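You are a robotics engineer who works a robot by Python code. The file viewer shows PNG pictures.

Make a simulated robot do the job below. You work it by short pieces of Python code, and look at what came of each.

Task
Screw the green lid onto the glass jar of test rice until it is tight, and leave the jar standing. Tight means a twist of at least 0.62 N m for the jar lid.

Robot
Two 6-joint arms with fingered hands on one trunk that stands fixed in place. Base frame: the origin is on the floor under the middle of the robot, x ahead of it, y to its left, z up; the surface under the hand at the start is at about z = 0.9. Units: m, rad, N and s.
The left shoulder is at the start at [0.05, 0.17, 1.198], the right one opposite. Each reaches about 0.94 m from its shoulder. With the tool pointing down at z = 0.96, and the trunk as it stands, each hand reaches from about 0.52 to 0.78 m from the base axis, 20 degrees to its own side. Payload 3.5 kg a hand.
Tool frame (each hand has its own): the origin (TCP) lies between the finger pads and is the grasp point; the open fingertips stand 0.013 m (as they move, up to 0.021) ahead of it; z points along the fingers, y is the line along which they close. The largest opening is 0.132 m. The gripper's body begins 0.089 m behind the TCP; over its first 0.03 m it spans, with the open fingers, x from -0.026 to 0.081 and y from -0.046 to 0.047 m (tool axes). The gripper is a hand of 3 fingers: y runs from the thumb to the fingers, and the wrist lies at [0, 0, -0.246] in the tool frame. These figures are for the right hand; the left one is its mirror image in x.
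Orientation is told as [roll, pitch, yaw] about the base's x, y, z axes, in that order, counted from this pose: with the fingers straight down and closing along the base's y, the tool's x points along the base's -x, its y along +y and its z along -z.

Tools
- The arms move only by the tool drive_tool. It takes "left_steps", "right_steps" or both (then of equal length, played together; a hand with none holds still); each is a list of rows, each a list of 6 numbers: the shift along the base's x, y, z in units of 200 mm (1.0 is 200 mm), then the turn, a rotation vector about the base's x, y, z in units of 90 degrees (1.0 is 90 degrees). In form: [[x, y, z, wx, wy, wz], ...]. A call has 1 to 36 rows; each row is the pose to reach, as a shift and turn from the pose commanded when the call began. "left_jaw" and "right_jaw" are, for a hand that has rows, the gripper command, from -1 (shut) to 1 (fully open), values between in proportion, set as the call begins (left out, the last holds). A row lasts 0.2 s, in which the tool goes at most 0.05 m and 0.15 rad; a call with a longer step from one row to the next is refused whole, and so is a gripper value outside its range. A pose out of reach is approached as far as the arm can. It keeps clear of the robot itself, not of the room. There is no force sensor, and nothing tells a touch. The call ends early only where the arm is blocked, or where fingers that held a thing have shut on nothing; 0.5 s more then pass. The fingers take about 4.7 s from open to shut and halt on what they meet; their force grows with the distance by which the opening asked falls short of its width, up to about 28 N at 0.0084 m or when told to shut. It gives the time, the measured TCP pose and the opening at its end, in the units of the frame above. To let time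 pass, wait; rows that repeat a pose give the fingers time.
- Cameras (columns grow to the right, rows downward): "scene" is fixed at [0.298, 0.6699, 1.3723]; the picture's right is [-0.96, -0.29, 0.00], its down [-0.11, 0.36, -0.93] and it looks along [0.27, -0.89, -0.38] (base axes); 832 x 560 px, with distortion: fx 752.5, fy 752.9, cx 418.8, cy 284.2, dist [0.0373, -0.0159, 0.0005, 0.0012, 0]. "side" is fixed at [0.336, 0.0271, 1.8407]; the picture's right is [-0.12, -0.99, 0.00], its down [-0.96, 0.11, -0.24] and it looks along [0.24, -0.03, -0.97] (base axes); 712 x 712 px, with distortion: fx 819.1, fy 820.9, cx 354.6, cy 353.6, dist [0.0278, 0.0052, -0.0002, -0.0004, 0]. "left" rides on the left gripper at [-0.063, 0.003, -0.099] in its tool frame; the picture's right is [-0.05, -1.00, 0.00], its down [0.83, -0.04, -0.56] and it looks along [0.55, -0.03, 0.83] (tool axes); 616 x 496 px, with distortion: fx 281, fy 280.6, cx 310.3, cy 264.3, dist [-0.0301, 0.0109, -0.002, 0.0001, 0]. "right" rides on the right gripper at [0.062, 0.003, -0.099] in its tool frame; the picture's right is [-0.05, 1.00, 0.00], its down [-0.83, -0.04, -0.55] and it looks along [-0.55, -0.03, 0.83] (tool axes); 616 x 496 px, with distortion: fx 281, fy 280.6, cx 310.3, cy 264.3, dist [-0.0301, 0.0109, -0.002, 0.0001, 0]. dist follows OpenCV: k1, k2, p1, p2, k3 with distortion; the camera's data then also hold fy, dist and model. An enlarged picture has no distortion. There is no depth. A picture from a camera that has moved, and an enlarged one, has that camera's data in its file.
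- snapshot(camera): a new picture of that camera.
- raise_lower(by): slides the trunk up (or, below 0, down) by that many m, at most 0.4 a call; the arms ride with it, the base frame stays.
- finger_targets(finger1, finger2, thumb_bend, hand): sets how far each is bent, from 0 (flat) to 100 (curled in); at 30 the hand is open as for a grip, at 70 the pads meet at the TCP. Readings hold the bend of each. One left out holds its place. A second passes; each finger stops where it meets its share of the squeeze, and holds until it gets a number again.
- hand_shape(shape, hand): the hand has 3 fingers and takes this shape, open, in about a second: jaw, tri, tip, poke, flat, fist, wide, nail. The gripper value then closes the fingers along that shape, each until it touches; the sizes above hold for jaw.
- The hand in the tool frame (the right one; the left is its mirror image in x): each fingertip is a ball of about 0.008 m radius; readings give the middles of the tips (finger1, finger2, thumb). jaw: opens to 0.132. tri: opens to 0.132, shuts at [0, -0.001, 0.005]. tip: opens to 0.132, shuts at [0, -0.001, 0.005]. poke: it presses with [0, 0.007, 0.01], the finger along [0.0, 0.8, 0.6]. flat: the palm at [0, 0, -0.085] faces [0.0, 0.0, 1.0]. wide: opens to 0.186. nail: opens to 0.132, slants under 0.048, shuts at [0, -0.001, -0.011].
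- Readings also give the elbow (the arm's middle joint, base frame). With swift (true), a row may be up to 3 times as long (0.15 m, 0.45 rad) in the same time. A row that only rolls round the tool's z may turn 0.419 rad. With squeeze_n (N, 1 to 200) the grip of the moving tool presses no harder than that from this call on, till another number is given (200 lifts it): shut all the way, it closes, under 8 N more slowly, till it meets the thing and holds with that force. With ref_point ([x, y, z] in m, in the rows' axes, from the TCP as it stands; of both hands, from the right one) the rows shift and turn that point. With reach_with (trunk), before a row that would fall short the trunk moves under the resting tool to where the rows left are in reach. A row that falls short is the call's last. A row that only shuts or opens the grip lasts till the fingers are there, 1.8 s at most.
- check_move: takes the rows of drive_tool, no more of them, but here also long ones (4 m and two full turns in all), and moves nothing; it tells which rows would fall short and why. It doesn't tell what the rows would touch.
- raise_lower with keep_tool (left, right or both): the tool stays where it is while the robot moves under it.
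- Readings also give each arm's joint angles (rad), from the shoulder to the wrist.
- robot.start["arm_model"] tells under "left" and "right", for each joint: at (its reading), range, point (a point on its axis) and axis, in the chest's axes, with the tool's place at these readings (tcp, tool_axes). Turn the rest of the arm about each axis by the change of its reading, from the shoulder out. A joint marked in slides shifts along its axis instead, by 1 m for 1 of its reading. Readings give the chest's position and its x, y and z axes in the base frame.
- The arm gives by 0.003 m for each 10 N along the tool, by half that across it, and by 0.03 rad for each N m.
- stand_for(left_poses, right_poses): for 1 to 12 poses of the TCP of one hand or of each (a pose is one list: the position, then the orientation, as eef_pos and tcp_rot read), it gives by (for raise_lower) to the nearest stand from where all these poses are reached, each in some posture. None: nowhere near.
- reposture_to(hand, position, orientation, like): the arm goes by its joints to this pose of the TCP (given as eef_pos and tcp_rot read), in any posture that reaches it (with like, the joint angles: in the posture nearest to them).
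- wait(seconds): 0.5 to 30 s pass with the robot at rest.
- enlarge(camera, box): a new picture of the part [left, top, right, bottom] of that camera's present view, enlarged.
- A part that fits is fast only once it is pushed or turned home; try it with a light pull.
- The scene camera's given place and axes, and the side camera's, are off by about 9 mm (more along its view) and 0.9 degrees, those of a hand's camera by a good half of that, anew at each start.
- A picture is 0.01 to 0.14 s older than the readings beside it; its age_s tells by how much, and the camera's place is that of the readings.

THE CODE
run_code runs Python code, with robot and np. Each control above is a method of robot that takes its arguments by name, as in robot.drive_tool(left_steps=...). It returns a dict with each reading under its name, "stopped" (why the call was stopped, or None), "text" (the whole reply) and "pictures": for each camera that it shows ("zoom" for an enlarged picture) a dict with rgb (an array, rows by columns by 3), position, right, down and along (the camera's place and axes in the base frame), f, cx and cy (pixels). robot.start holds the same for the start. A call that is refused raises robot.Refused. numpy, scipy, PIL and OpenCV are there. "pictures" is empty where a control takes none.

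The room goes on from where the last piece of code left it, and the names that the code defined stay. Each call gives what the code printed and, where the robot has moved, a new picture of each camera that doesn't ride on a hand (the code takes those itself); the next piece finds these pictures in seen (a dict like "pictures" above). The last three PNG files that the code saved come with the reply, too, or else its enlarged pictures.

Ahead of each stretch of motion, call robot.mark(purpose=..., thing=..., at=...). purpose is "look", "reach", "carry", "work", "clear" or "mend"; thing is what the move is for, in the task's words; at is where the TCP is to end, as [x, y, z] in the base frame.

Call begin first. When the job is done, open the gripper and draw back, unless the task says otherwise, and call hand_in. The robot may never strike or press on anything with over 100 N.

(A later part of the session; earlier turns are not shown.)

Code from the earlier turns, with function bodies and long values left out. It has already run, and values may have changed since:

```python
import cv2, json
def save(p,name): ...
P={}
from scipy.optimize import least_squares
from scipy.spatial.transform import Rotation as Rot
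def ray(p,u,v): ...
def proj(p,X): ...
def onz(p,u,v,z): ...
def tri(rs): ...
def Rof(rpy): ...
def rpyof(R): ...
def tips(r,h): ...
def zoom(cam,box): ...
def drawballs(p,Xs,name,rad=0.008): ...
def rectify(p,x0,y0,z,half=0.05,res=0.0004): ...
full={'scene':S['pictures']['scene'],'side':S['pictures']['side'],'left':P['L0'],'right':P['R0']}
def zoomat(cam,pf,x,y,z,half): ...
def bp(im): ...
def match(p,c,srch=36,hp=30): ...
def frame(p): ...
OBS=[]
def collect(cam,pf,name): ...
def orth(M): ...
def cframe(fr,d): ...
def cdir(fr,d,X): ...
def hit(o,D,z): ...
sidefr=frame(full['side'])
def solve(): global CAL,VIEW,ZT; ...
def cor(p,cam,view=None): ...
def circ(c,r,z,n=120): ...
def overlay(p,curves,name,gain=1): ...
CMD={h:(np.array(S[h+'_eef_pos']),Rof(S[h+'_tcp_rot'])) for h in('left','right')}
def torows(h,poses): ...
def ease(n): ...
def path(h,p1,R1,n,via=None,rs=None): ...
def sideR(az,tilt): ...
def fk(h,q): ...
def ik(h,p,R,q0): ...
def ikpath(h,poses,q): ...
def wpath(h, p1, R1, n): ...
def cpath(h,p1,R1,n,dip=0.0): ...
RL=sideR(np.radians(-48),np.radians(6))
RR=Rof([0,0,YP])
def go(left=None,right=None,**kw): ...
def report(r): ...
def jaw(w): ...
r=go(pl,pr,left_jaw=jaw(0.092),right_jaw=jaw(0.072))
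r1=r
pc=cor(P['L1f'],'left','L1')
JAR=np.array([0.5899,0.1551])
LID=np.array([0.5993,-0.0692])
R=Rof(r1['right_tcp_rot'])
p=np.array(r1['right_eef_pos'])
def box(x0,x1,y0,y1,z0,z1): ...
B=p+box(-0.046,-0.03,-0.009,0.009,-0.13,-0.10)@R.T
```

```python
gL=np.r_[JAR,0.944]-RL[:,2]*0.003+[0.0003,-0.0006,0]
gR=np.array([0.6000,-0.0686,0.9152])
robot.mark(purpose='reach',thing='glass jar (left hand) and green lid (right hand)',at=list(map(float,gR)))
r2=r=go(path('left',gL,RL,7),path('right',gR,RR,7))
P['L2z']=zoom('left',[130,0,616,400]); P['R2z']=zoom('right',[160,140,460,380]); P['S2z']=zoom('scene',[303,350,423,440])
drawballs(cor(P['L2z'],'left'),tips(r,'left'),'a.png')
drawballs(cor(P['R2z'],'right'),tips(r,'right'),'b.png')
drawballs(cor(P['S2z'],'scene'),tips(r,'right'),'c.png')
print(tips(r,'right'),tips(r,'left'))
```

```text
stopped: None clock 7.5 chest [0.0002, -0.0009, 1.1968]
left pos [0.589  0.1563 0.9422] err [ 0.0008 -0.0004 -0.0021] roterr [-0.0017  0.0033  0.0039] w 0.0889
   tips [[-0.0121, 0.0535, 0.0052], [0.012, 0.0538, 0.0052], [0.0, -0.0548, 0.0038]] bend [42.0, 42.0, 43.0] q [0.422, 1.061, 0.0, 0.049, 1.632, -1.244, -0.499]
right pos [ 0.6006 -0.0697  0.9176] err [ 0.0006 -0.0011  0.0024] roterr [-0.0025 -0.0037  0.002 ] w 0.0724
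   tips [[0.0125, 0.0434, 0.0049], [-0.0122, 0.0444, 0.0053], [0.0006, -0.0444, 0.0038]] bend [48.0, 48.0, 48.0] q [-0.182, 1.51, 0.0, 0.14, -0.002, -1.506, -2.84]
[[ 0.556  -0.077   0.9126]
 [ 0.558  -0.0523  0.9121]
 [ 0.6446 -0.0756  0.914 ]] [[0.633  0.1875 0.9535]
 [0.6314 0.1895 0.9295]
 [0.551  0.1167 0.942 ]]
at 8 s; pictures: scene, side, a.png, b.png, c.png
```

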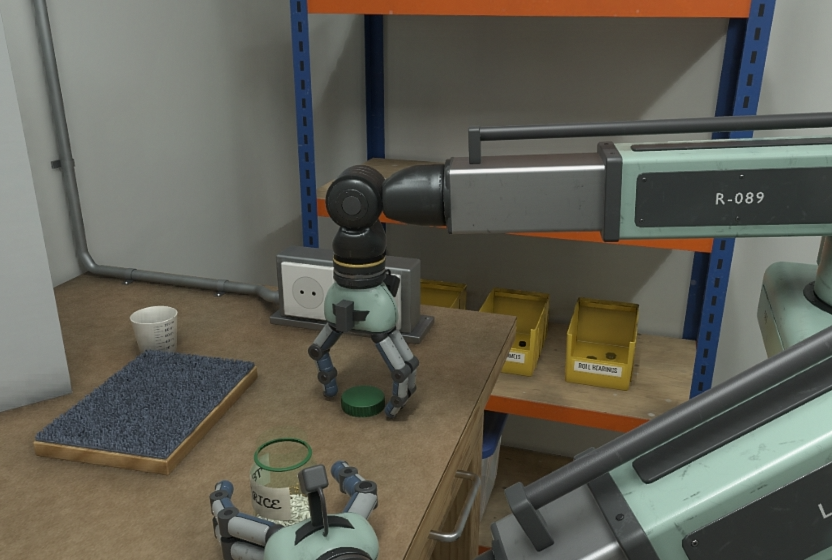

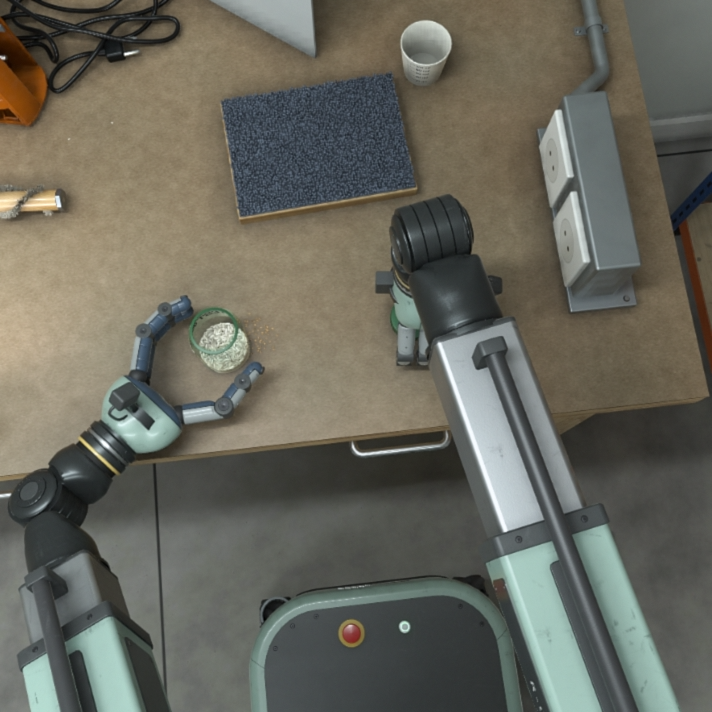

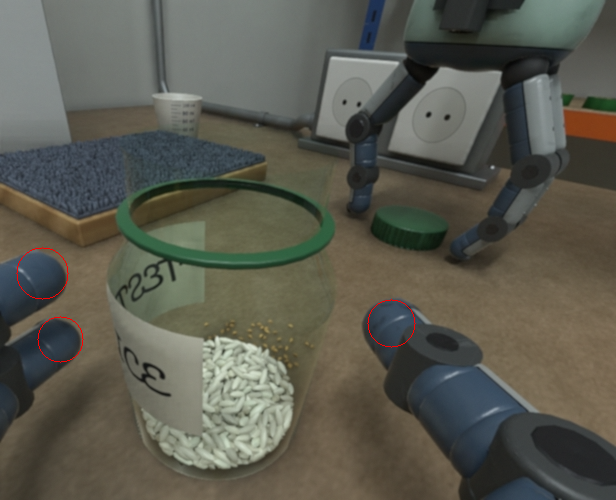

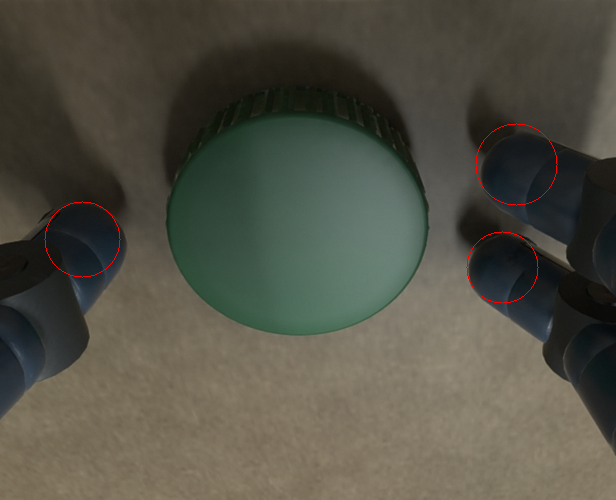

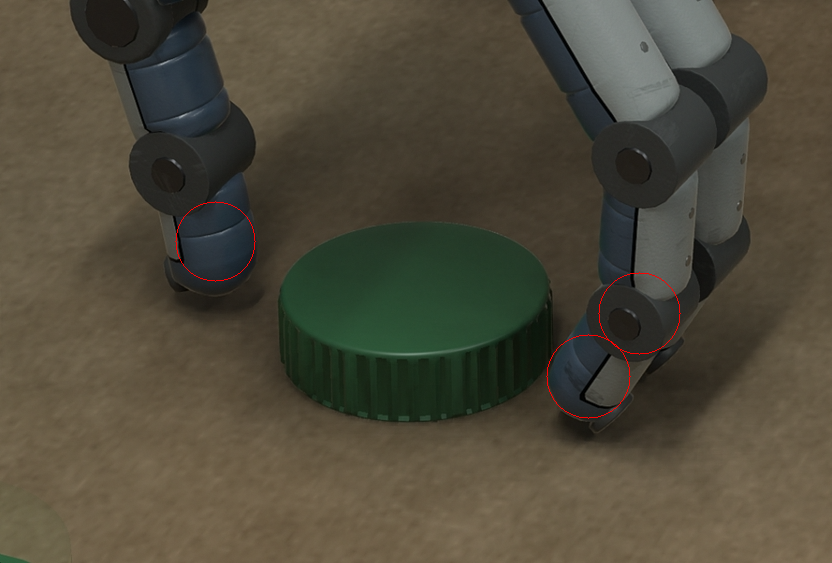

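```python
robot.mark(purpose='reach',thing='glass jar (left hand) and green lid (right hand)',at=list(map(float,gR)))
r3=r=go([CMD['left']],[CMD['right']],left_jaw=-1,right_jaw=-1)
P['L3z']=zoom('left',[130,0,616,400]); P['R3z']=zoom('right',[160,140,460,380]); P['S3z']=zoom('scene',[303,350,423,440])
drawballs(cor(P['L3z'],'left'),tips(r,'left'),'a.png')
drawballs(cor(P['R3z'],'right'),tips(r,'right'),'b.png')
drawballs(cor(P['S3z'],'scene'),tips(r,'right'),'c.png')
print(tips(r,'right'),tips(r,'left')); print(r['text'])
```

```text
stopped: None clock 9.9 chest [0.0003, -0.0009, 1.1968]
left pos [0.589  0.1563 0.9422] err [ 0.0008 -0.0004 -0.0021] roterr [-0.0027  0.003   0.003 ] w 0.055
   tips [[-0.0122, 0.0289, 0.0047], [0.0127, 0.0301, 0.0043], [-0.0004, -0.0414, 0.0045]] bend [58.0, 57.0, 50.0] q [0.422, 1.061, 0.0, 0.049, 1.632, -1.244, -0.497]
right pos [ 0.6008 -0.0696  0.9171] err [ 0.0008 -0.001   0.0019] roterr [-0.0025 -0.0037  0.002 ] w 0.0448
   tips [[0.0117, 0.0313, 0.0048], [-0.0123, 0.0291, 0.0052], [-0.0006, -0.0299, 0.0025]] bend [56.0, 57.0, 57.0] q [-0.182, 1.508, 0.0, 0.14, -0.002, -1.506, -2.84]
[[ 0.5684 -0.0775  0.9122]
 [ 0.5734 -0.054   0.9118]
 [ 0.6306 -0.0726  0.9147]] [[0.6144 0.1713 0.9537]
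 [0.6132 0.1743 0.929 ]
 [0.5613 0.1252 0.9423]]
clock: 9.9
left_eef_pos: [0.589, 0.1563, 0.9422]
left_tcp_rot: [-0.038, -1.466, -0.797]
left_grip_width: 0.055
left_shape: jaw
left_bend: [58.0, 57.0, 50.0]
left_fingertips: [[-0.0122, 0.0289, 0.0047], [0.0127, 0.0301, 0.0043], [-0.0004, -0.0414, 0.0045]]
left_joint angles: [0.422, 1.061, 0.0, 0.049, 1.632, -1.244, -0.497]
left_elbow: [0.3451, 0.3045, 1.0199]
right_eef_pos: [0.6008, -0.0696, 0.9171]
right_tcp_rot: [-0.004, 0.002, 1.452]
right_grip_width: 0.0448
right_shape: jaw
right_bend: [56.0, 57.0, 57.0]
right_fingertips: [[0.0117, 0.0313, 0.0048], [-0.0123, 0.0291, 0.0052], [-0.0006, -0.0299, 0.0025]]
right_joint angles: [-0.182, 1.508, 0.0, 0.14, -0.002, -1.506, -2.84]
right_elbow: [0.5002, -0.0876, 1.1688]
left joints allow a turn about the tool's z of: [2.443, -3.491]
right joints allow a turn about the tool's z of: [5.76, -0.175]
trunk travel left (down, up): [-0.683, 0.027]
chest position: [0.0003, -0.0009, 1.1968]
chest axes: [[1.0, 0.0, -0.0001], [0.0, 1.0, -0.0003], [0.0001, 0.0003, 1.0]]
at 10 s; pictures: scene, side, a.png, b.png, c.png
```

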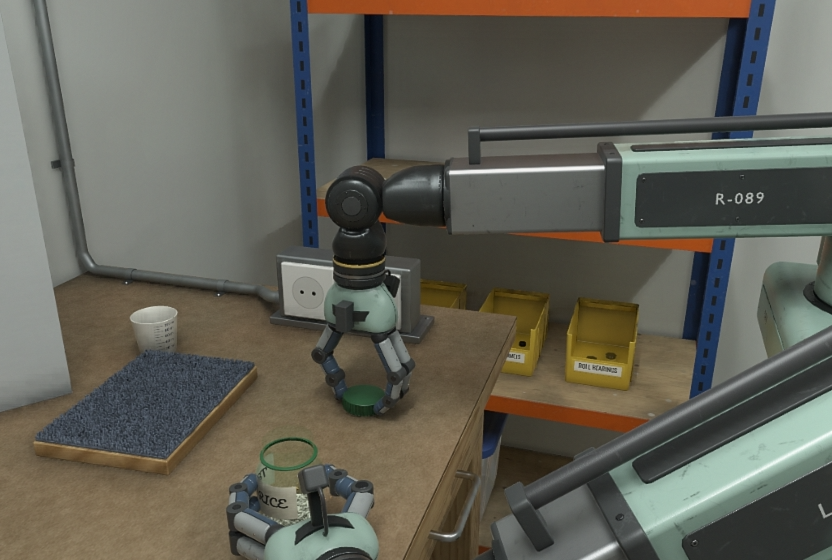

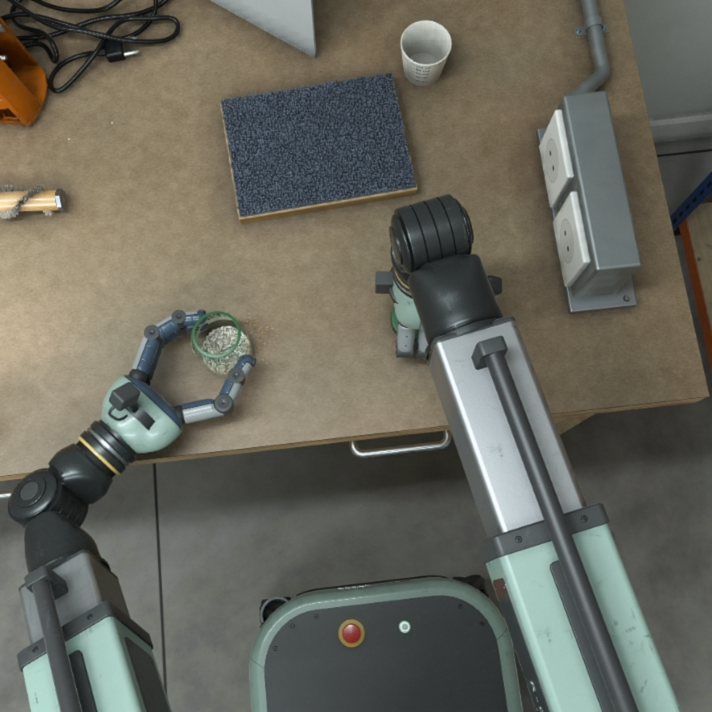

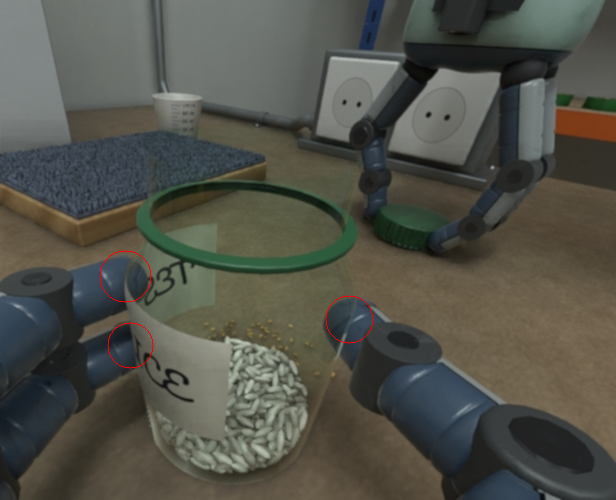

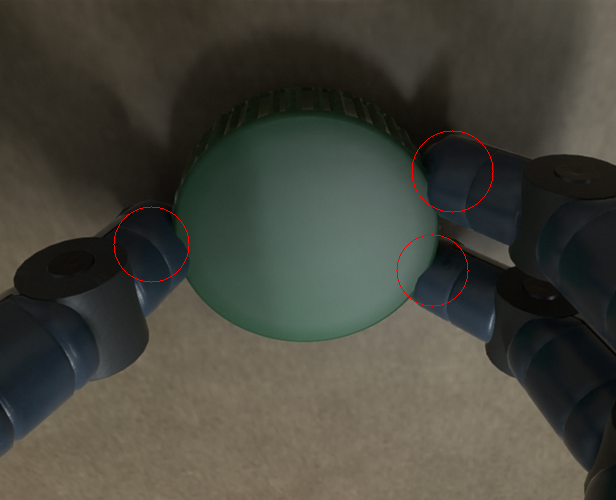

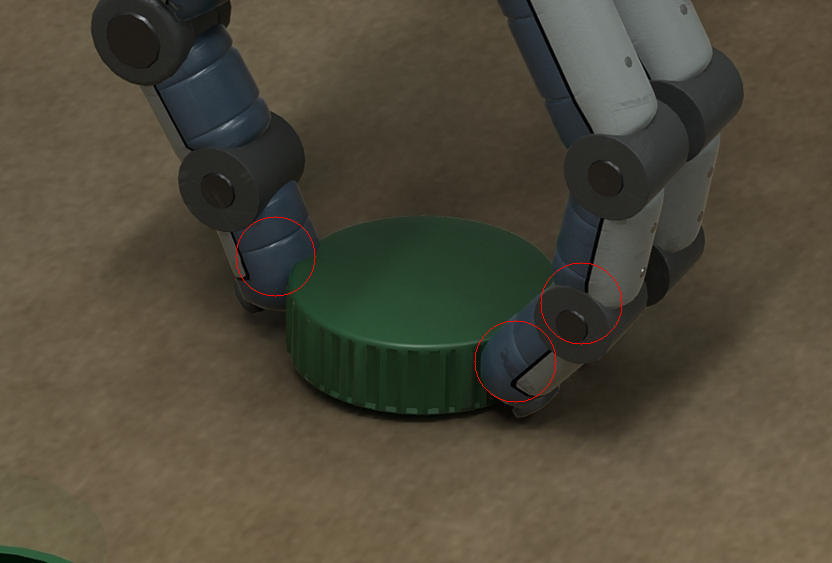

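```python
def gmask(p,near=None):
    im=cv2.GaussianBlur(p['rgb'].astype('float32'),(0,0),0.7)
    g=(im[...,1]-im[...,0])/(im[...,1]+im[...,0]+8)
    m=(g>0.09)&(im[...,1]>im[...,2]*1.05)
    n,lab,st,_=cv2.connectedComponentsWithStats(m.astype('uint8'))
    keep=[i for i in range(1,n) if st[i,4]>400]
    m=np.isin(lab,keep)
    if near is not None:
        hull=cv2.convexHull(proj(p,near).astype('float32')); k=np.zeros(m.shape,'uint8'); cv2.fillConvexPoly(k,hull.astype('int32'),1); m&=k>0
    return m
ANG=np.linspace(0,2*np.pi,48,endpoint=False); DIRS=np.stack([np.cos(ANG),np.sin(ANG)],1)
def body(v,prof,n=90):
    R=Rot.from_rotvec([v[3],v[4],0]).as_matrix()
    return np.vstack([circ((0,0),r_,z_,n) for r_,z_ in prof])@R.T+v[:3]
def fitbody(views,v0,proff,free=None,grow=0.008):
    v0=np.array(v0,float); big=body(v0,[(r_+grow,z_+s*grow) for r_,z_ in proff(v0) for s in(-1,1)])
    sup=[]
    for p in views:
        ys,xs=np.nonzero(gmask(p,big)); sup.append((np.stack([xs,ys],1)@DIRS.T).max(0))
    free=list(range(len(v0))) if free is None else free
    def f(x):
        v=v0.copy(); v[free]=x; X=body(v,proff(v))
        return np.concatenate([((proj(p,X)@DIRS.T).max(0)-s)*((v[:3]-p['position'])@p['along'])/p['f']*1e3 for p,s in zip(views,sup)])
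    s=least_squares(f,v0[free],loss='soft_l1',f_scale=0.3,x_scale=0.001)
    s=least_squares(f,s.x,loss='cauchy',f_scale=0.15,x_scale=0.001); v=v0.copy(); v[free]=s.x
    print(v,'res mm',np.median(np.abs(f(s.x).reshape(len(views),-1)),axis=1)); return v
ringp=lambda v:[(v[5]-0.0005,0),(v[5],-0.0005),(v[5],-v[6])]
print('before'); vr0=fitbody([cor(P['jar_scene'],'scene'),cor(P['jar_side'],'side'),cor(P['L1z'],'left','L1')],[*JAR,0.9785,0,0,0.0262,0.002],ringp)
fitbody([cor(P['jar_scene'],'scene'),cor(P['jar_side'],'side')],vr0,ringp,[0,1,2,3,4])
fitbody([cor(P['L2z'],'left')],vr0,ringp,[0,1,2,3,4])
P['j3s']=zoom('scene',[220,420,360,560]); P['j3t']=zoom('side',[160,280,280,400])
print('now'); v=vr0+[-0.004,-0.003,0,0,0,0,0]
vr3=fitbody([cor(P['j3s'],'scene'),cor(P['j3t'],'side')],v,ringp,[0,1,2,3,4])
fitbody([cor(P['L3z'],'left')],v,ringp,[0,1,2,3,4])
jarprof=[(0.0262,0),(0.0234,0.0155),(0.031,-0.0135),(0.031,-0.075)]
overlay(cor(P['j3s'],'scene'),[body(vr3,jarprof)],'a.png',1.4);overlay(cor(P['j3t'],'side'),[body(vr3,jarprof)],'b.png',1.2);overlay(cor(P['L3z'],'left'),[body(vr3,jarprof)],'c.png',1.4)
```

```text
before
[ 0.5899  0.1552  0.9789 -0.0004 -0.0042  0.0263  0.0014] res mm [0.0455 0.1073 0.1074]
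[ 0.5898  0.1551  0.9789 -0.0009 -0.0019  0.0263  0.0014] res mm [0.0499 0.0882]
[ 0.5791  0.1618  0.9841 -0.0202  0.0818  0.0263  0.0014] res mm [0.1667]
now
[ 0.5853  0.1527  0.9789 -0.0001 -0.0038  0.0263  0.0014] res mm [0.0428 0.156 ]
[ 0.5747  0.16    0.9846 -0.0538  0.0772  0.0263  0.0014] res mm [0.1917]
at 10 s; pictures: a.png, b.png, c.png
```

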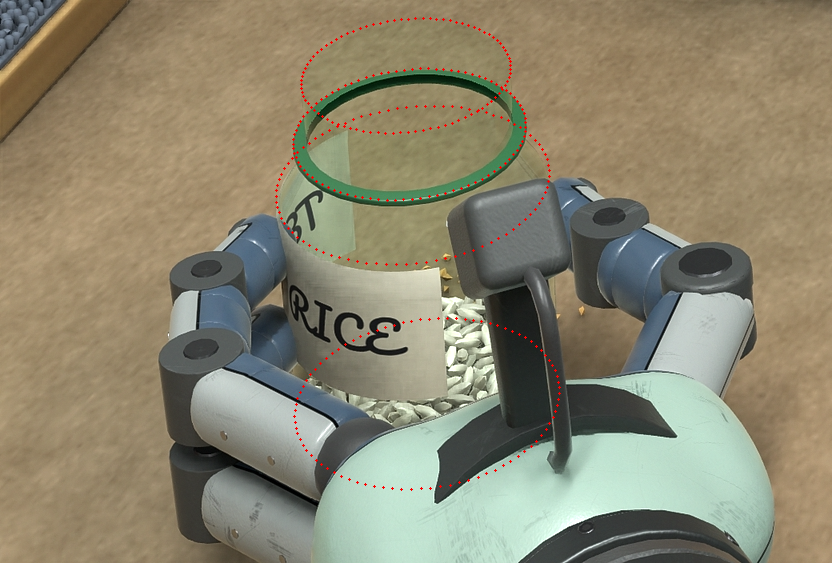

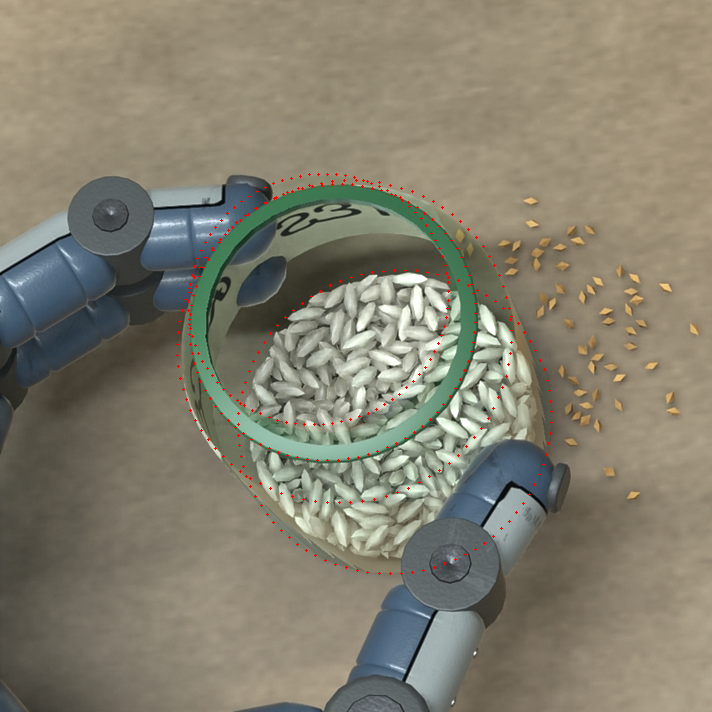

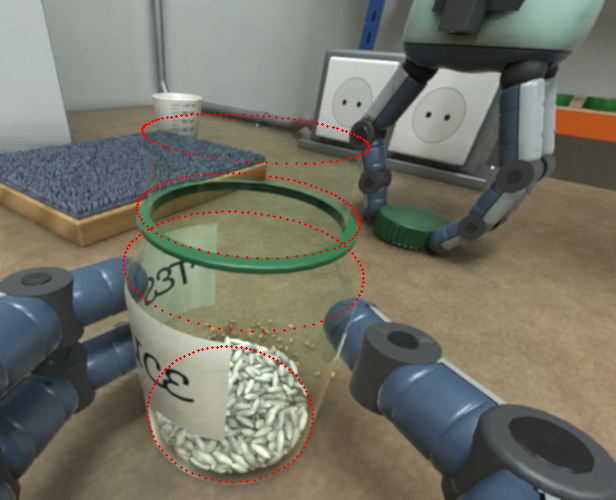

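```python
JAR=vr3[:2].copy()
lidp=lambda v:[(v[5]-0.001,0),(v[5],-0.0012),(v[5],-v[6]+0.001),(v[5]-0.0005,-v[6])]
print('before'); vl0=fitbody([cor(P['lid_scene'],'scene'),cor(P['lid_side'],'side'),cor(P['R1z'],'right','R1'),cor(P['L1f'],'left','L1')],[*LID,0.9147,0,0,0.0264,0.0143],lidp,[0,1,2,5,6])
fitbody([cor(P['lid_scene'],'scene'),cor(P['R1z'],'right','R1'),cor(P['L1f'],'left','L1')],vl0,lidp,[0,1,2,3,4])
P['L3']=robot.snapshot(camera='left')['pictures']['left'];P['R3']=robot.snapshot(camera='right')['pictures']['right']
collect('left',P['L3'],'L3');collect('right',P['R3'],'R3')
CAL0,ZT0=dict(CAL),ZT
def fitview(cam,name):
    O=[o for o in OBS if o[1]==name]; X0=np.array([o[3] for o in O]);X1=np.array([o[4] for o in O]); T=hit(*cdir(sidefr,CAL['side'],X0),ZT)
    def f(v):
        e=(T-hit(*cdir(O[0][2],CAL[cam]+v,X1),ZT))[:,:2].ravel()/0.0003
        return np.r_[np.sign(e)*np.sqrt(2*np.log1p(e**2/2)),v/np.array([.001]*3+[.003]*3)]
    s=least_squares(f,np.zeros(6),x_scale=0.001); VIEW[name]=s.x; M=O[0][2][1]; print(name,M@s.x[:3],M@s.x[3:],np.median(abs(s.fun))*0.3)
fitview('left','L3');fitview('right','R3')
P['L3f']=zoom('left',[400,140,510,225])
print('now'); vl3=fitbody([cor(P['S3z'],'scene'),cor(P['R3z'],'right','R3'),cor(P['L3f'],'left','L3')],vl0+[0,0,0.001,0,0,0,0],lidp,[0,1,2,3,4],grow=0.004)
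overlay(cor(P['S3z'],'scene'),[body(vl3,lidp(vl3)[::3])],'a.png',1.5);overlay(cor(P['R3z'],'right','R3'),[body(vl3,lidp(vl3)[::3])],'b.png',1.5);overlay(cor(P['L3f'],'left','L3'),[body(vl3,lidp(vl3)[::3])],'c.png',1.5)
```

```text
before
[ 0.5999 -0.0695  0.9154  0.      0.      0.0262  0.0149] res mm [0.1002 0.0417 0.0873 0.1534]
[ 0.5999 -0.0695  0.9154  0.0031 -0.0026  0.0262  0.0149] res mm [0.1125 0.1099 0.1478]
L3 27
R3 6
L3 [-0.0001 -0.0004  0.0015] [-0.0011  0.      0.0017] 0.0804523802979499
R3 [-0.0003  0.0009 -0.0017] [-0.0014  0.0004  0.0007] 0.07674952715724308
now
[ 0.598  -0.0691  0.9171  0.0112 -0.0375  0.0262  0.0149] res mm [0.105  0.4766 0.3553]
at 10 s; pictures: a.png, b.png, c.png
```

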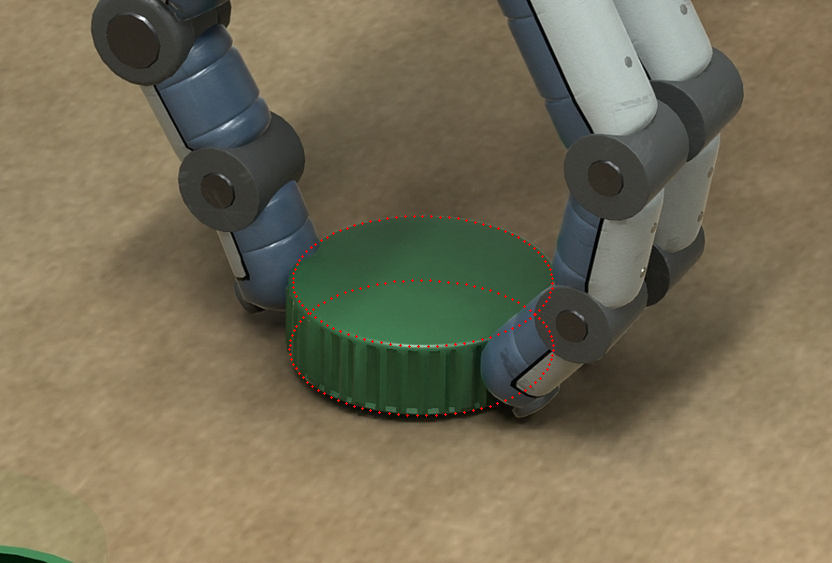

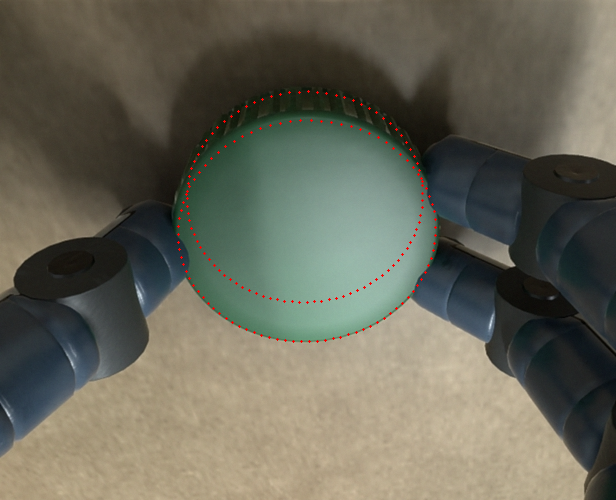

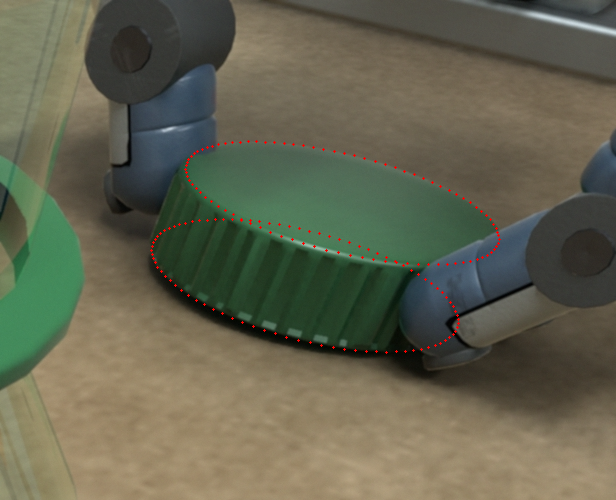

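```python
def sethold(v):
    global HOLD
    Rl=Rot.from_rotvec([v[3],v[4],0]).as_matrix(); p,R=CMD['right']
    HOLD=(Rl.T@(p-v[:3]),Rl.T@R)
def toolfor(c,yaw):
    Rz=Rot.from_rotvec([0,0,yaw]).as_matrix(); return np.array(c)+Rz@HOLD[0],Rz@HOLD[1]
v=vl3.copy(); v[3:5]=[0.008,-0.035]; sethold(v)
p1,R1=toolfor(np.r_[JAR,1.0185],0.38)
pr=path('right',p1,R1,14,via=[0.600,-0.068,1.08])
print(p1,ikpath('right',pr,np.array(r3['right_joint angles']))[-1])
t=robot.check_move(right_steps=torows('right',pr))['text']; print(t)
assert 'every row is in reach' in t
robot.mark(purpose='carry',thing='green lid',at=list(map(float,p1)))
r4=r=go(right=pr)
P['L4']=robot.snapshot(camera='left')['pictures']['left'];P['R4']=robot.snapshot(camera='right')['pictures']['right']
P['S4z']=zoom('scene',[208,375,368,490]); P['L4z']=zoom('left',[190,0,470,230]); P['R4z']=zoom('right',[160,120,460,380])
save(P['S4z'],'a.png');save(P['L4z'],'b.png');save(P['R4z'],'c.png')
```

```text
[0.5869 0.1538 1.0166] [-0.5434  1.6719  0.      0.2192 -0.0021 -1.7079 -2.8578]
every row is in reach
right fingertips at the last pose, as now bent (base frame): [[0.56, 0.134, 1.014], [0.555, 0.157, 1.014], [0.616, 0.161, 1.014]]
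stopped: stopped in row 7 (right hand): the held thing left the tool; the commanded pose is now the measured one clock 11.7 chest [0.0002, -0.0008, 1.1968]
left pos [0.5889 0.1563 0.9422] err [ 0.0007 -0.0004 -0.0021] roterr [-0.0012  0.0043  0.005 ] w 0.0548
   tips [[-0.0122, 0.0289, 0.0047], [0.0116, 0.0306, 0.0051], [-0.0004, -0.0414, 0.0045]] bend [57.0, 57.0, 50.0] q [0.422, 1.063, 0.0, 0.049, 1.632, -1.244, -0.497]
right pos [ 0.5965 -0.0225  1.0204] err [ 0.0096 -0.1763  0.0038] roterr [ 0.0046 -0.0153 -0.206 ] w 0.0097
   tips [[0.0121, 0.0137, 0.0047], [-0.0124, 0.0116, 0.0049], [-0.0004, -0.0117, 0.003]] bend [67.0, 67.0, 68.0] q [-0.267, 1.689, 0.0, 0.155, -0.009, -1.709, -2.93]
at 14 s; pictures: scene, side, a.png, b.png, c.png
```

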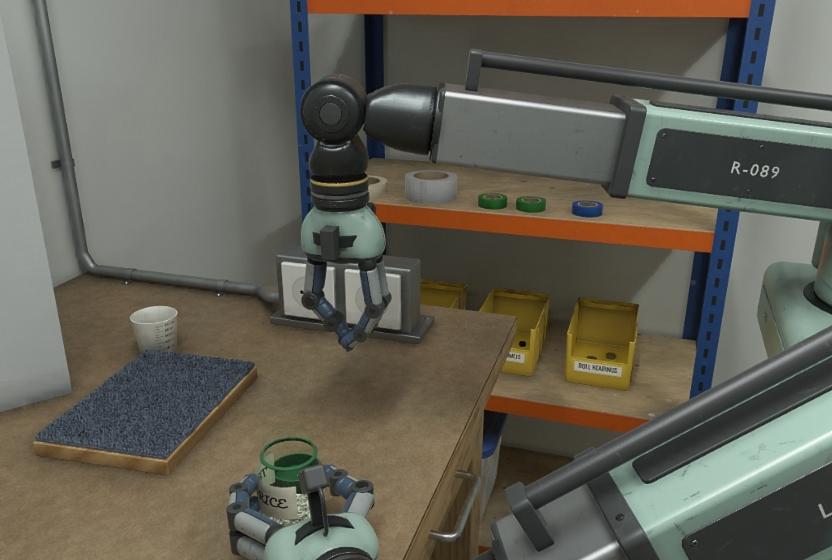

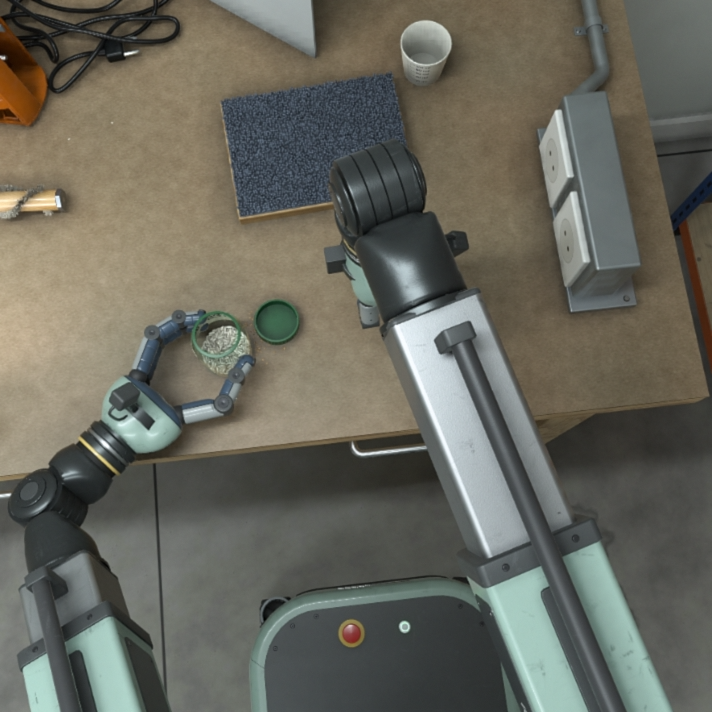

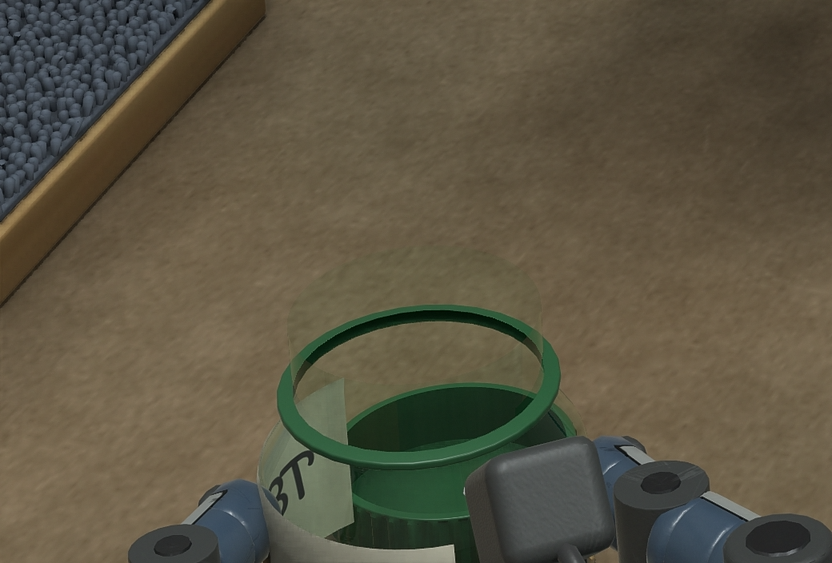

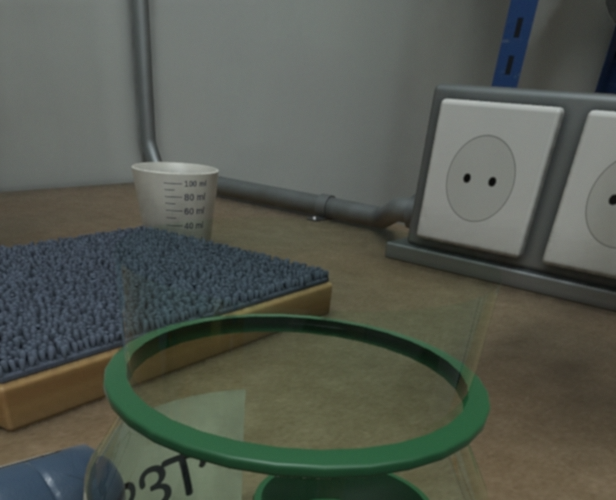

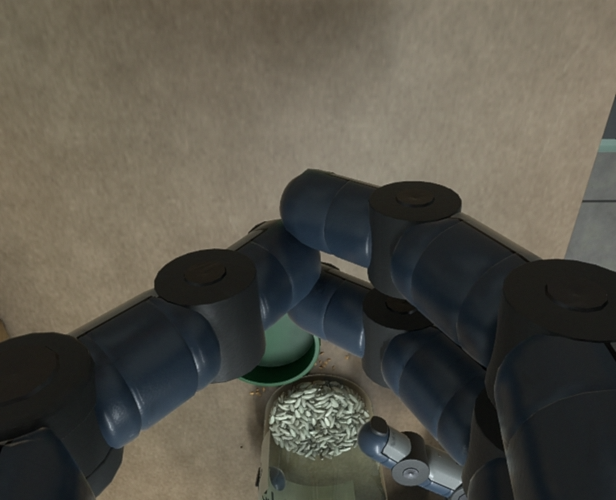

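```python
s=robot.snapshot(camera='right'); print(s['text'])
CMD['right']=(np.array(r4['right_eef_pos']),Rof(r4['right_tcp_rot']))
collect('right',P['R4'],'R4');fitview('right','R4')
collect('left',P['L4'],'L4');fitview('left','L4')
P['l4t']=zoom('side',[180,265,320,405]); P['l4r']=zoom('right',[215,260,375,390]); P['l4l']=zoom('left',[260,180,410,300])
pt=cor(P['l4t'],'side')
c=onz(cor(full['side'],'side'),277,321,0.9153); print(c)
m=gmask(pt,circ(c,0.033,0.91))
lidup=lambda v:[(v[5]-0.0003,0),(v[5],-0.001),(v[5],-v[6]+0.0012),(v[5]-0.001,-v[6])]
vl4=fitbody([pt],[c[0],c[1],0.9153,0,0,0.0262,0.0149],lidup,[0,1],grow=0.004)
for p,n in((pt,'a'),(cor(P['l4r'],'right','R4'),'b'),(cor(P['l4l'],'left','L4'),'c')): overlay(p,[body(vl4,lidup(vl4)[::3]),body(vr3,jarprof[:1])],n+'.png',1.5)
d=JAR-vl4[:2]; print(np.linalg.norm(d),np.arctan2(d[1],d[0]))
```

```text
taken
R4 28
R4 [ 0.0008  0.0005 -0.0002] [ 0.0002  0.0019 -0.0012] 0.04803837463818959
L4 30
L4 [-0.0001 -0.0005  0.0014] [-0.001   0.0002  0.0016] 0.0753045889957464
[0.6119 0.0898 0.9153]
[0.613  0.0907 0.9153 0.     0.     0.0262 0.0149] res mm [0.1388]
0.06780872286891253 1.9907111438731757
at 15 s; pictures: a.png, b.png, c.png
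```

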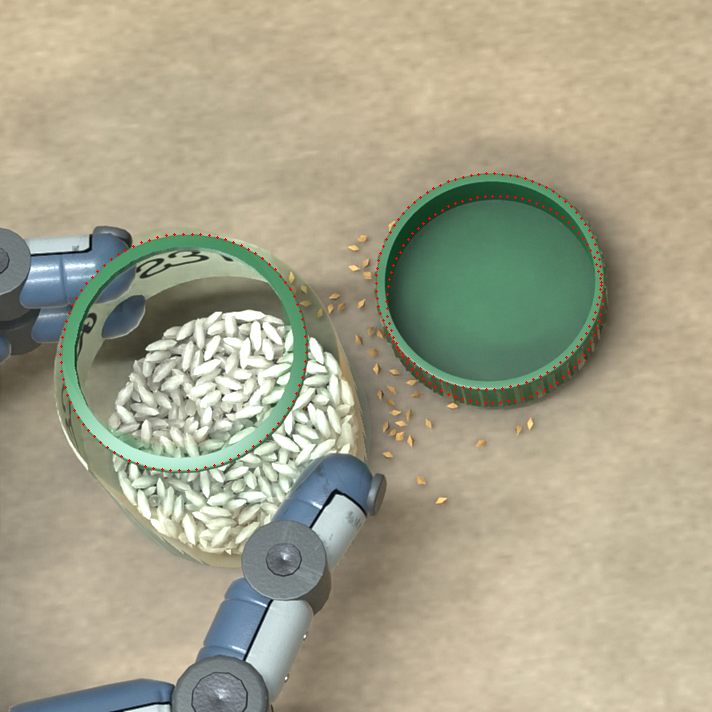

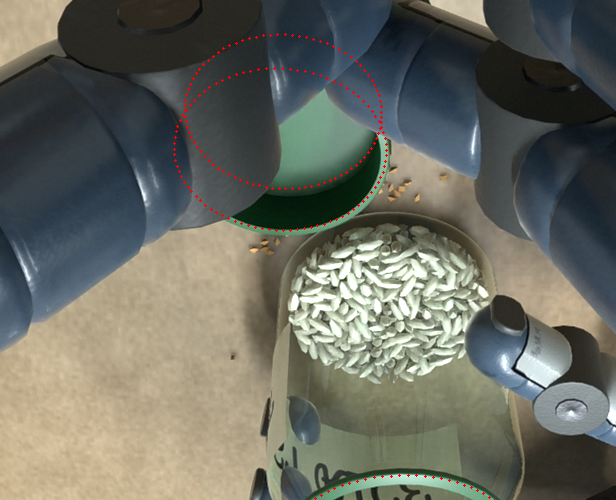

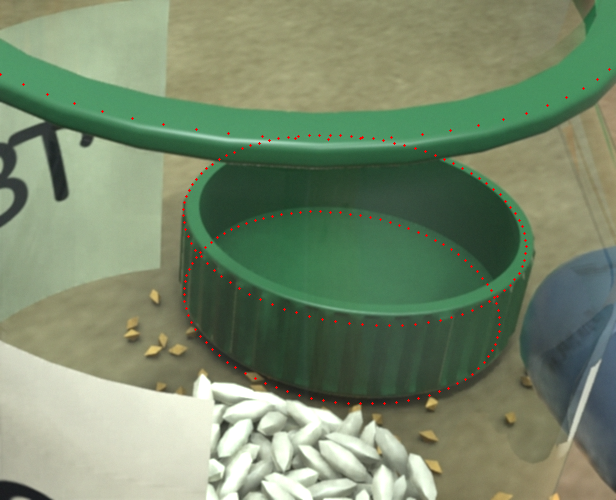

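```python
LID=np.array([0.6127,0.0908]); RR=Rof([0,0,1.78])
gR=np.r_[LID,0.9172]-RR[:,1]*0.0018
hov=gR+[0,-0.002,0.035]
pr=path('right',hov,RR,13,via=[0.612,0.082,1.02])
print(ikpath('right',pr+[(gR,RR)],np.array(r4['right_joint angles']))[[0,6,-1]])
t=robot.check_move(right_steps=torows('right',pr+[(gR,RR)]))['text']; print(t)
assert 'every row is in reach' in t
robot.mark(purpose='mend',thing='green lid',at=list(map(float,gR)))
r5=r=go(right=pr,right_jaw=jaw(0.070))
P['R5']=robot.snapshot(camera='right')['pictures']['right']
collect('right',P['R5'],'R5');fitview('right','R5')
P['R5z']=zoom('right',[160,120,460,400]); P['L5z']=zoom('left',[160,0,520,300])
T=tips(r,'right'); print(T)
drawballs(cor(P['R5z'],'right','R5'),np.vstack([T,T+gR-hov]),'a.png');drawballs(cor(P['L5z'],'left','L4'),np.vstack([T,T+gR-hov]),'b.png')
```

```text
[[-0.2815  1.689   0.      0.1588 -0.0054 -1.708  -2.9214]
 [-0.3949  1.6492  0.      0.1903 -0.0018 -1.6585 -2.8856]
 [-0.4333  1.5151 -0.      0.203   0.0001 -1.5153 -2.9177]]
every row is in reach
right fingertips at the last pose, as now bent (base frame): [[0.613, 0.079, 0.912], [0.608, 0.102, 0.911], [0.618, 0.092, 0.913]]
stopped: None clock 17.6 chest [0.0002, -0.0007, 1.1968]
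left pos [0.5889 0.1564 0.9422] err [ 0.0007 -0.0003 -0.0021] roterr [-0.0005  0.005   0.002 ] w 0.0548
   tips [[-0.0122, 0.0289, 0.0047], [0.012, 0.029, 0.0055], [-0.0004, -0.0414, 0.0045]] bend [58.0, 57.0, 50.0] q [0.422, 1.063, 0.0, 0.049, 1.632, -1.244, -0.497]
right pos [0.6153 0.0906 0.9517] err [ 0.0008  0.0014 -0.0005] roterr [-0.0071 -0.0005 -0.001 ] w 0.0705
   tips [[0.0122, 0.0429, 0.0048], [-0.0116, 0.043, 0.005], [0.0004, -0.0448, 0.0037]] bend [49.0, 49.0, 49.0] q [-0.431, 1.571, 0.0, 0.202, -0.003, -1.574, -2.918]
R5 14
R5 [-0.0001  0.0014  0.0004] [0.0012 0.0017 0.0006] 0.03674959339568698
[[0.5759 0.0698 0.947 ]
 [0.5708 0.093  0.9467]
 [0.6592 0.0994 0.948 ]]
at 18 s; pictures: scene, side, a.png, b.png
```

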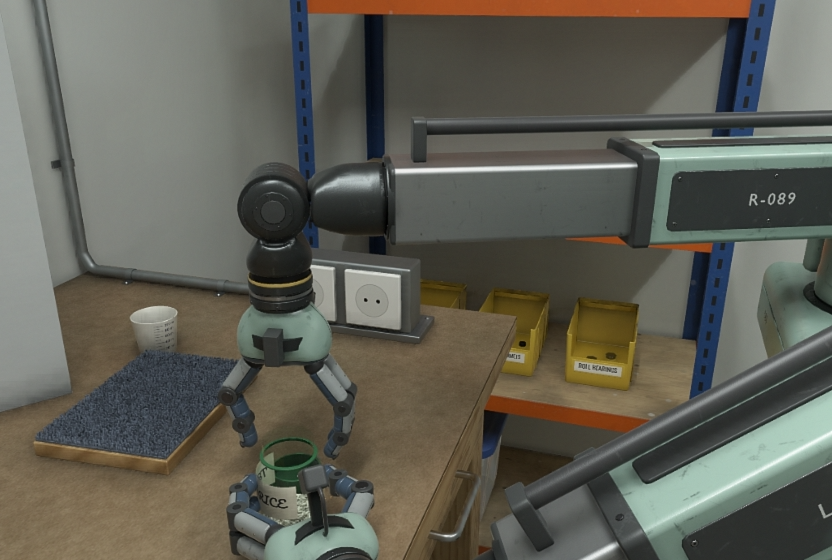

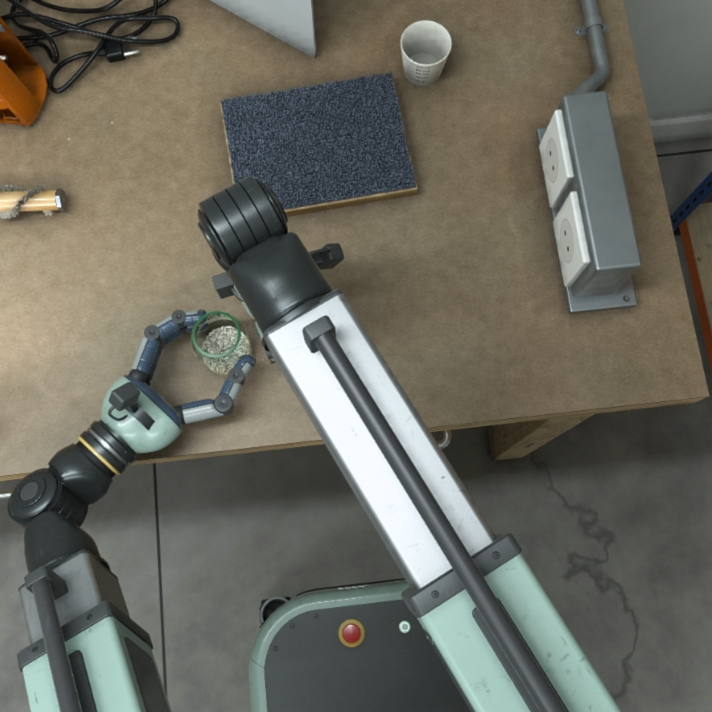

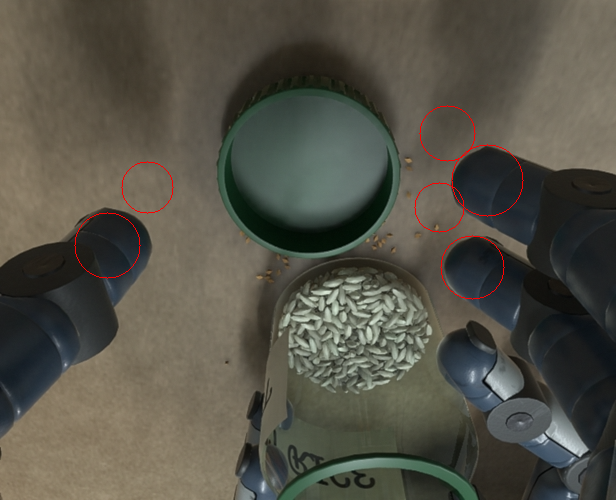

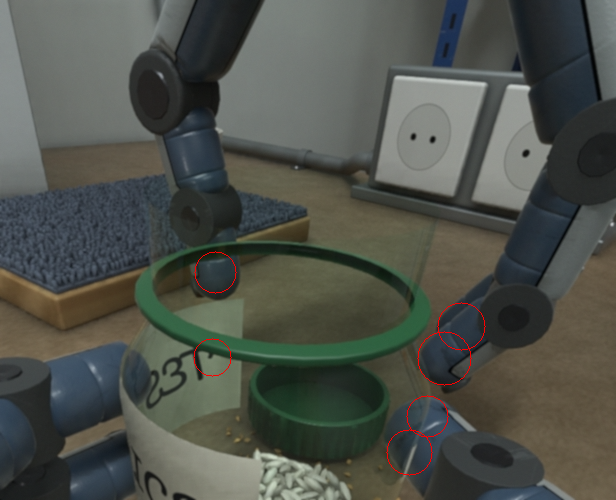

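```python
pc=cor(P['R5z'],'right','R5')
pts=np.array([onz(pc,u,v,0.9153) for u,v in [(218,172),(399.5,172),(309,87),(309,257.5)]])
f=least_squares(lambda x:np.linalg.norm(pts[:,:2]-x[:2],axis=1)-x[2],[*LID,0.026]).x; print('lid',f)
assert np.linalg.norm(f[:2]-LID)<0.002
off=np.array(r5['right_eef_pos'])-CMD['right'][0]
gR=np.r_[f[:2],0.9172]-RR[:,1]*0.0005-off
print(gR)
r=go(right=path('right',gR,RR,5))
assert not r['stopped']
r6=r=go(right=[CMD['right']],right_jaw=-1,squeeze_n=7)
P['R6z']=zoom('right',[160,140,460,380]); P['L6z']=zoom('left',[240,170,440,310])
save(P['R6z'],'a.png');save(P['L6z'],'b.png')
```

```text
lid [0.6123 0.0909 0.0265]
[0.6119 0.0896 0.9177]
stopped: None clock 19.5 chest [0.0002, -0.0007, 1.1968]
left pos [0.5889 0.1564 0.9422] err [ 0.0007 -0.0003 -0.0021] roterr [-0.0023  0.0026  0.0069] w 0.0548
   tips [[-0.0122, 0.0289, 0.0047], [0.012, 0.029, 0.0055], [-0.0004, -0.0414, 0.0045]] bend [58.0, 57.0, 50.0] q [0.422, 1.063, 0.0, 0.049, 1.632, -1.244, -0.499]
right pos [0.6123 0.0883 0.916 ] err [ 0.0004 -0.0013 -0.0017] roterr [-0.0051 -0.0001 -0.001 ] w 0.0705
   tips [[0.0122, 0.0429, 0.0048], [-0.0116, 0.043, 0.005], [0.0004, -0.0448, 0.0037]] bend [49.0, 49.0, 49.0] q [-0.433, 1.515, 0.0, 0.201, -0.003, -1.518, -2.918]
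stopped: None clock 21.3 chest [0.0003, -0.0007, 1.1968]
left pos [0.589  0.1564 0.9422] err [ 0.0008 -0.0003 -0.0021] roterr [-0.0024  0.0027  0.0019] w 0.0549
   tips [[-0.0122, 0.0289, 0.0047], [0.012, 0.0291, 0.004], [-0.0004, -0.0414, 0.0045]] bend [58.0, 57.0, 50.0] q [0.422, 1.061, 0.0, 0.049, 1.632, -1.244, -0.499]
right pos [0.6123 0.0883 0.9159] err [ 0.0004 -0.0013 -0.0018] roterr [-0.0051 -0.0001 -0.001 ] w 0.0453
   tips [[0.012, 0.0306, 0.0045], [-0.012, 0.0313, 0.0049], [0.0001, -0.0327, 0.0036]] bend [56.0, 56.0, 56.0] q [-0.433, 1.515, 0.0, 0.201, -0.003, -1.517, -2.918]
at 22 s; pictures: scene, side, a.png, b.png
```

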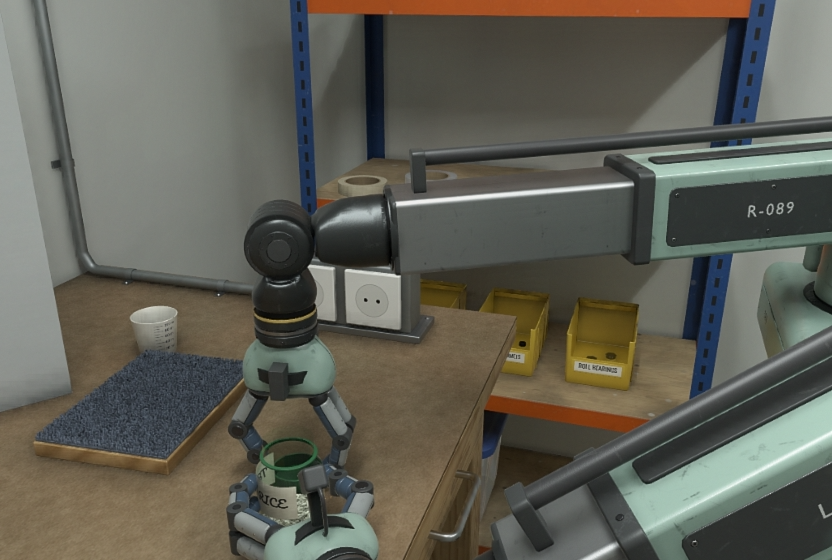

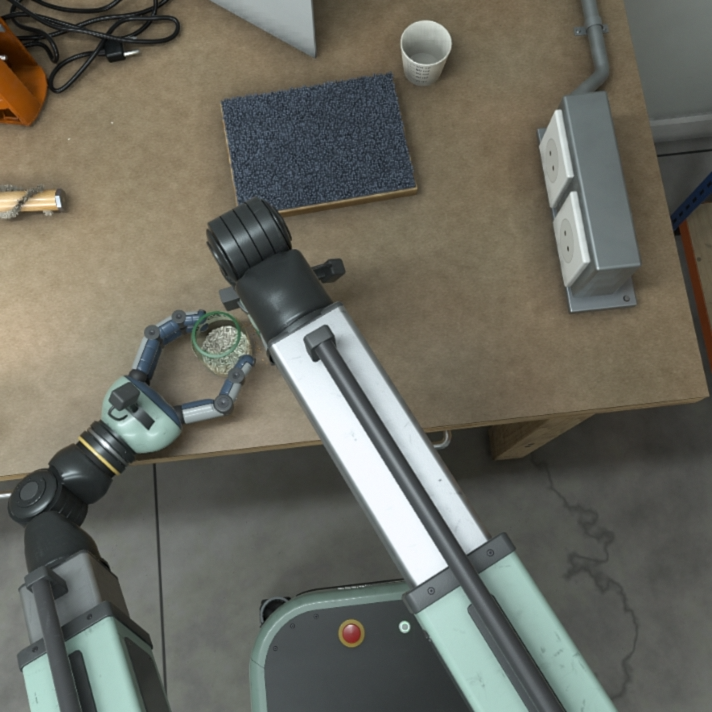

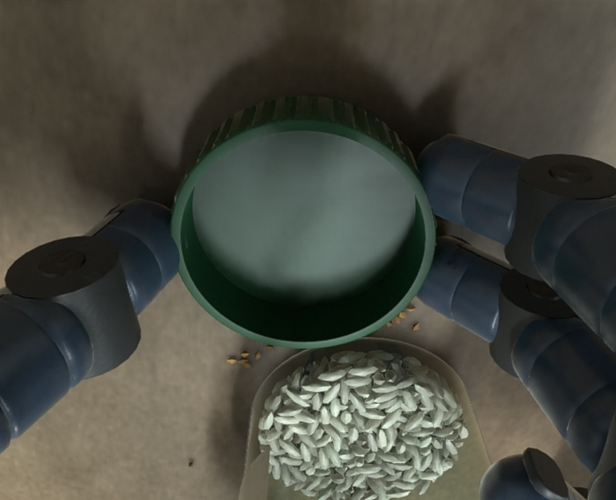

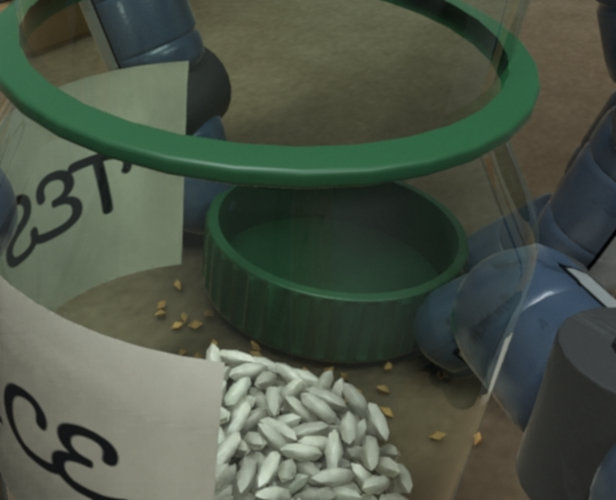

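```python
p,R=CMD['right']; p1=p+[0.001,-0.005,0.04]
robot.mark(purpose='mend',thing='green lid',at=list(map(float,p1)))
r7=r=go(left=[CMD['left']]*6,right=path('right',p1,R,6,via=p+[0,0,0.02]),left_jaw=jaw(0.088))
P['R7z']=zoom('right',[160,140,460,380]); P['L7z']=zoom('left',[130,0,616,400])
save(P['R7z'],'a.png');save(P['L7z'],'b.png')
```

```text
stopped: None clock 24.2 chest [0.0002, -0.0007, 1.1968]
left pos [0.5889 0.1565 0.9422] err [ 0.0007 -0.0002 -0.0021] roterr [-0.0026  0.0029  0.004 ] w 0.0899
   tips [[-0.0112, 0.0521, 0.0063], [0.0127, 0.0525, 0.005], [0.0002, -0.0535, 0.0032]] bend [43.0, 43.0, 43.0] q [0.422, 1.061, 0.0, 0.049, 1.632, -1.244, -0.499]
right pos [0.6131 0.0838 0.9561] err [ 0.0002 -0.0008 -0.0016] roterr [-0.0051 -0.0001 -0.001 ] w 0.0454
   tips [[0.012, 0.0306, 0.0045], [-0.012, 0.0313, 0.0049], [0.0001, -0.0327, 0.0036]] bend [56.0, 56.0, 56.0] q [-0.426, 1.578, 0.0, 0.197, -0.003, -1.581, -2.925]
at 24 s; pictures: scene, side, a.png, b.png
```

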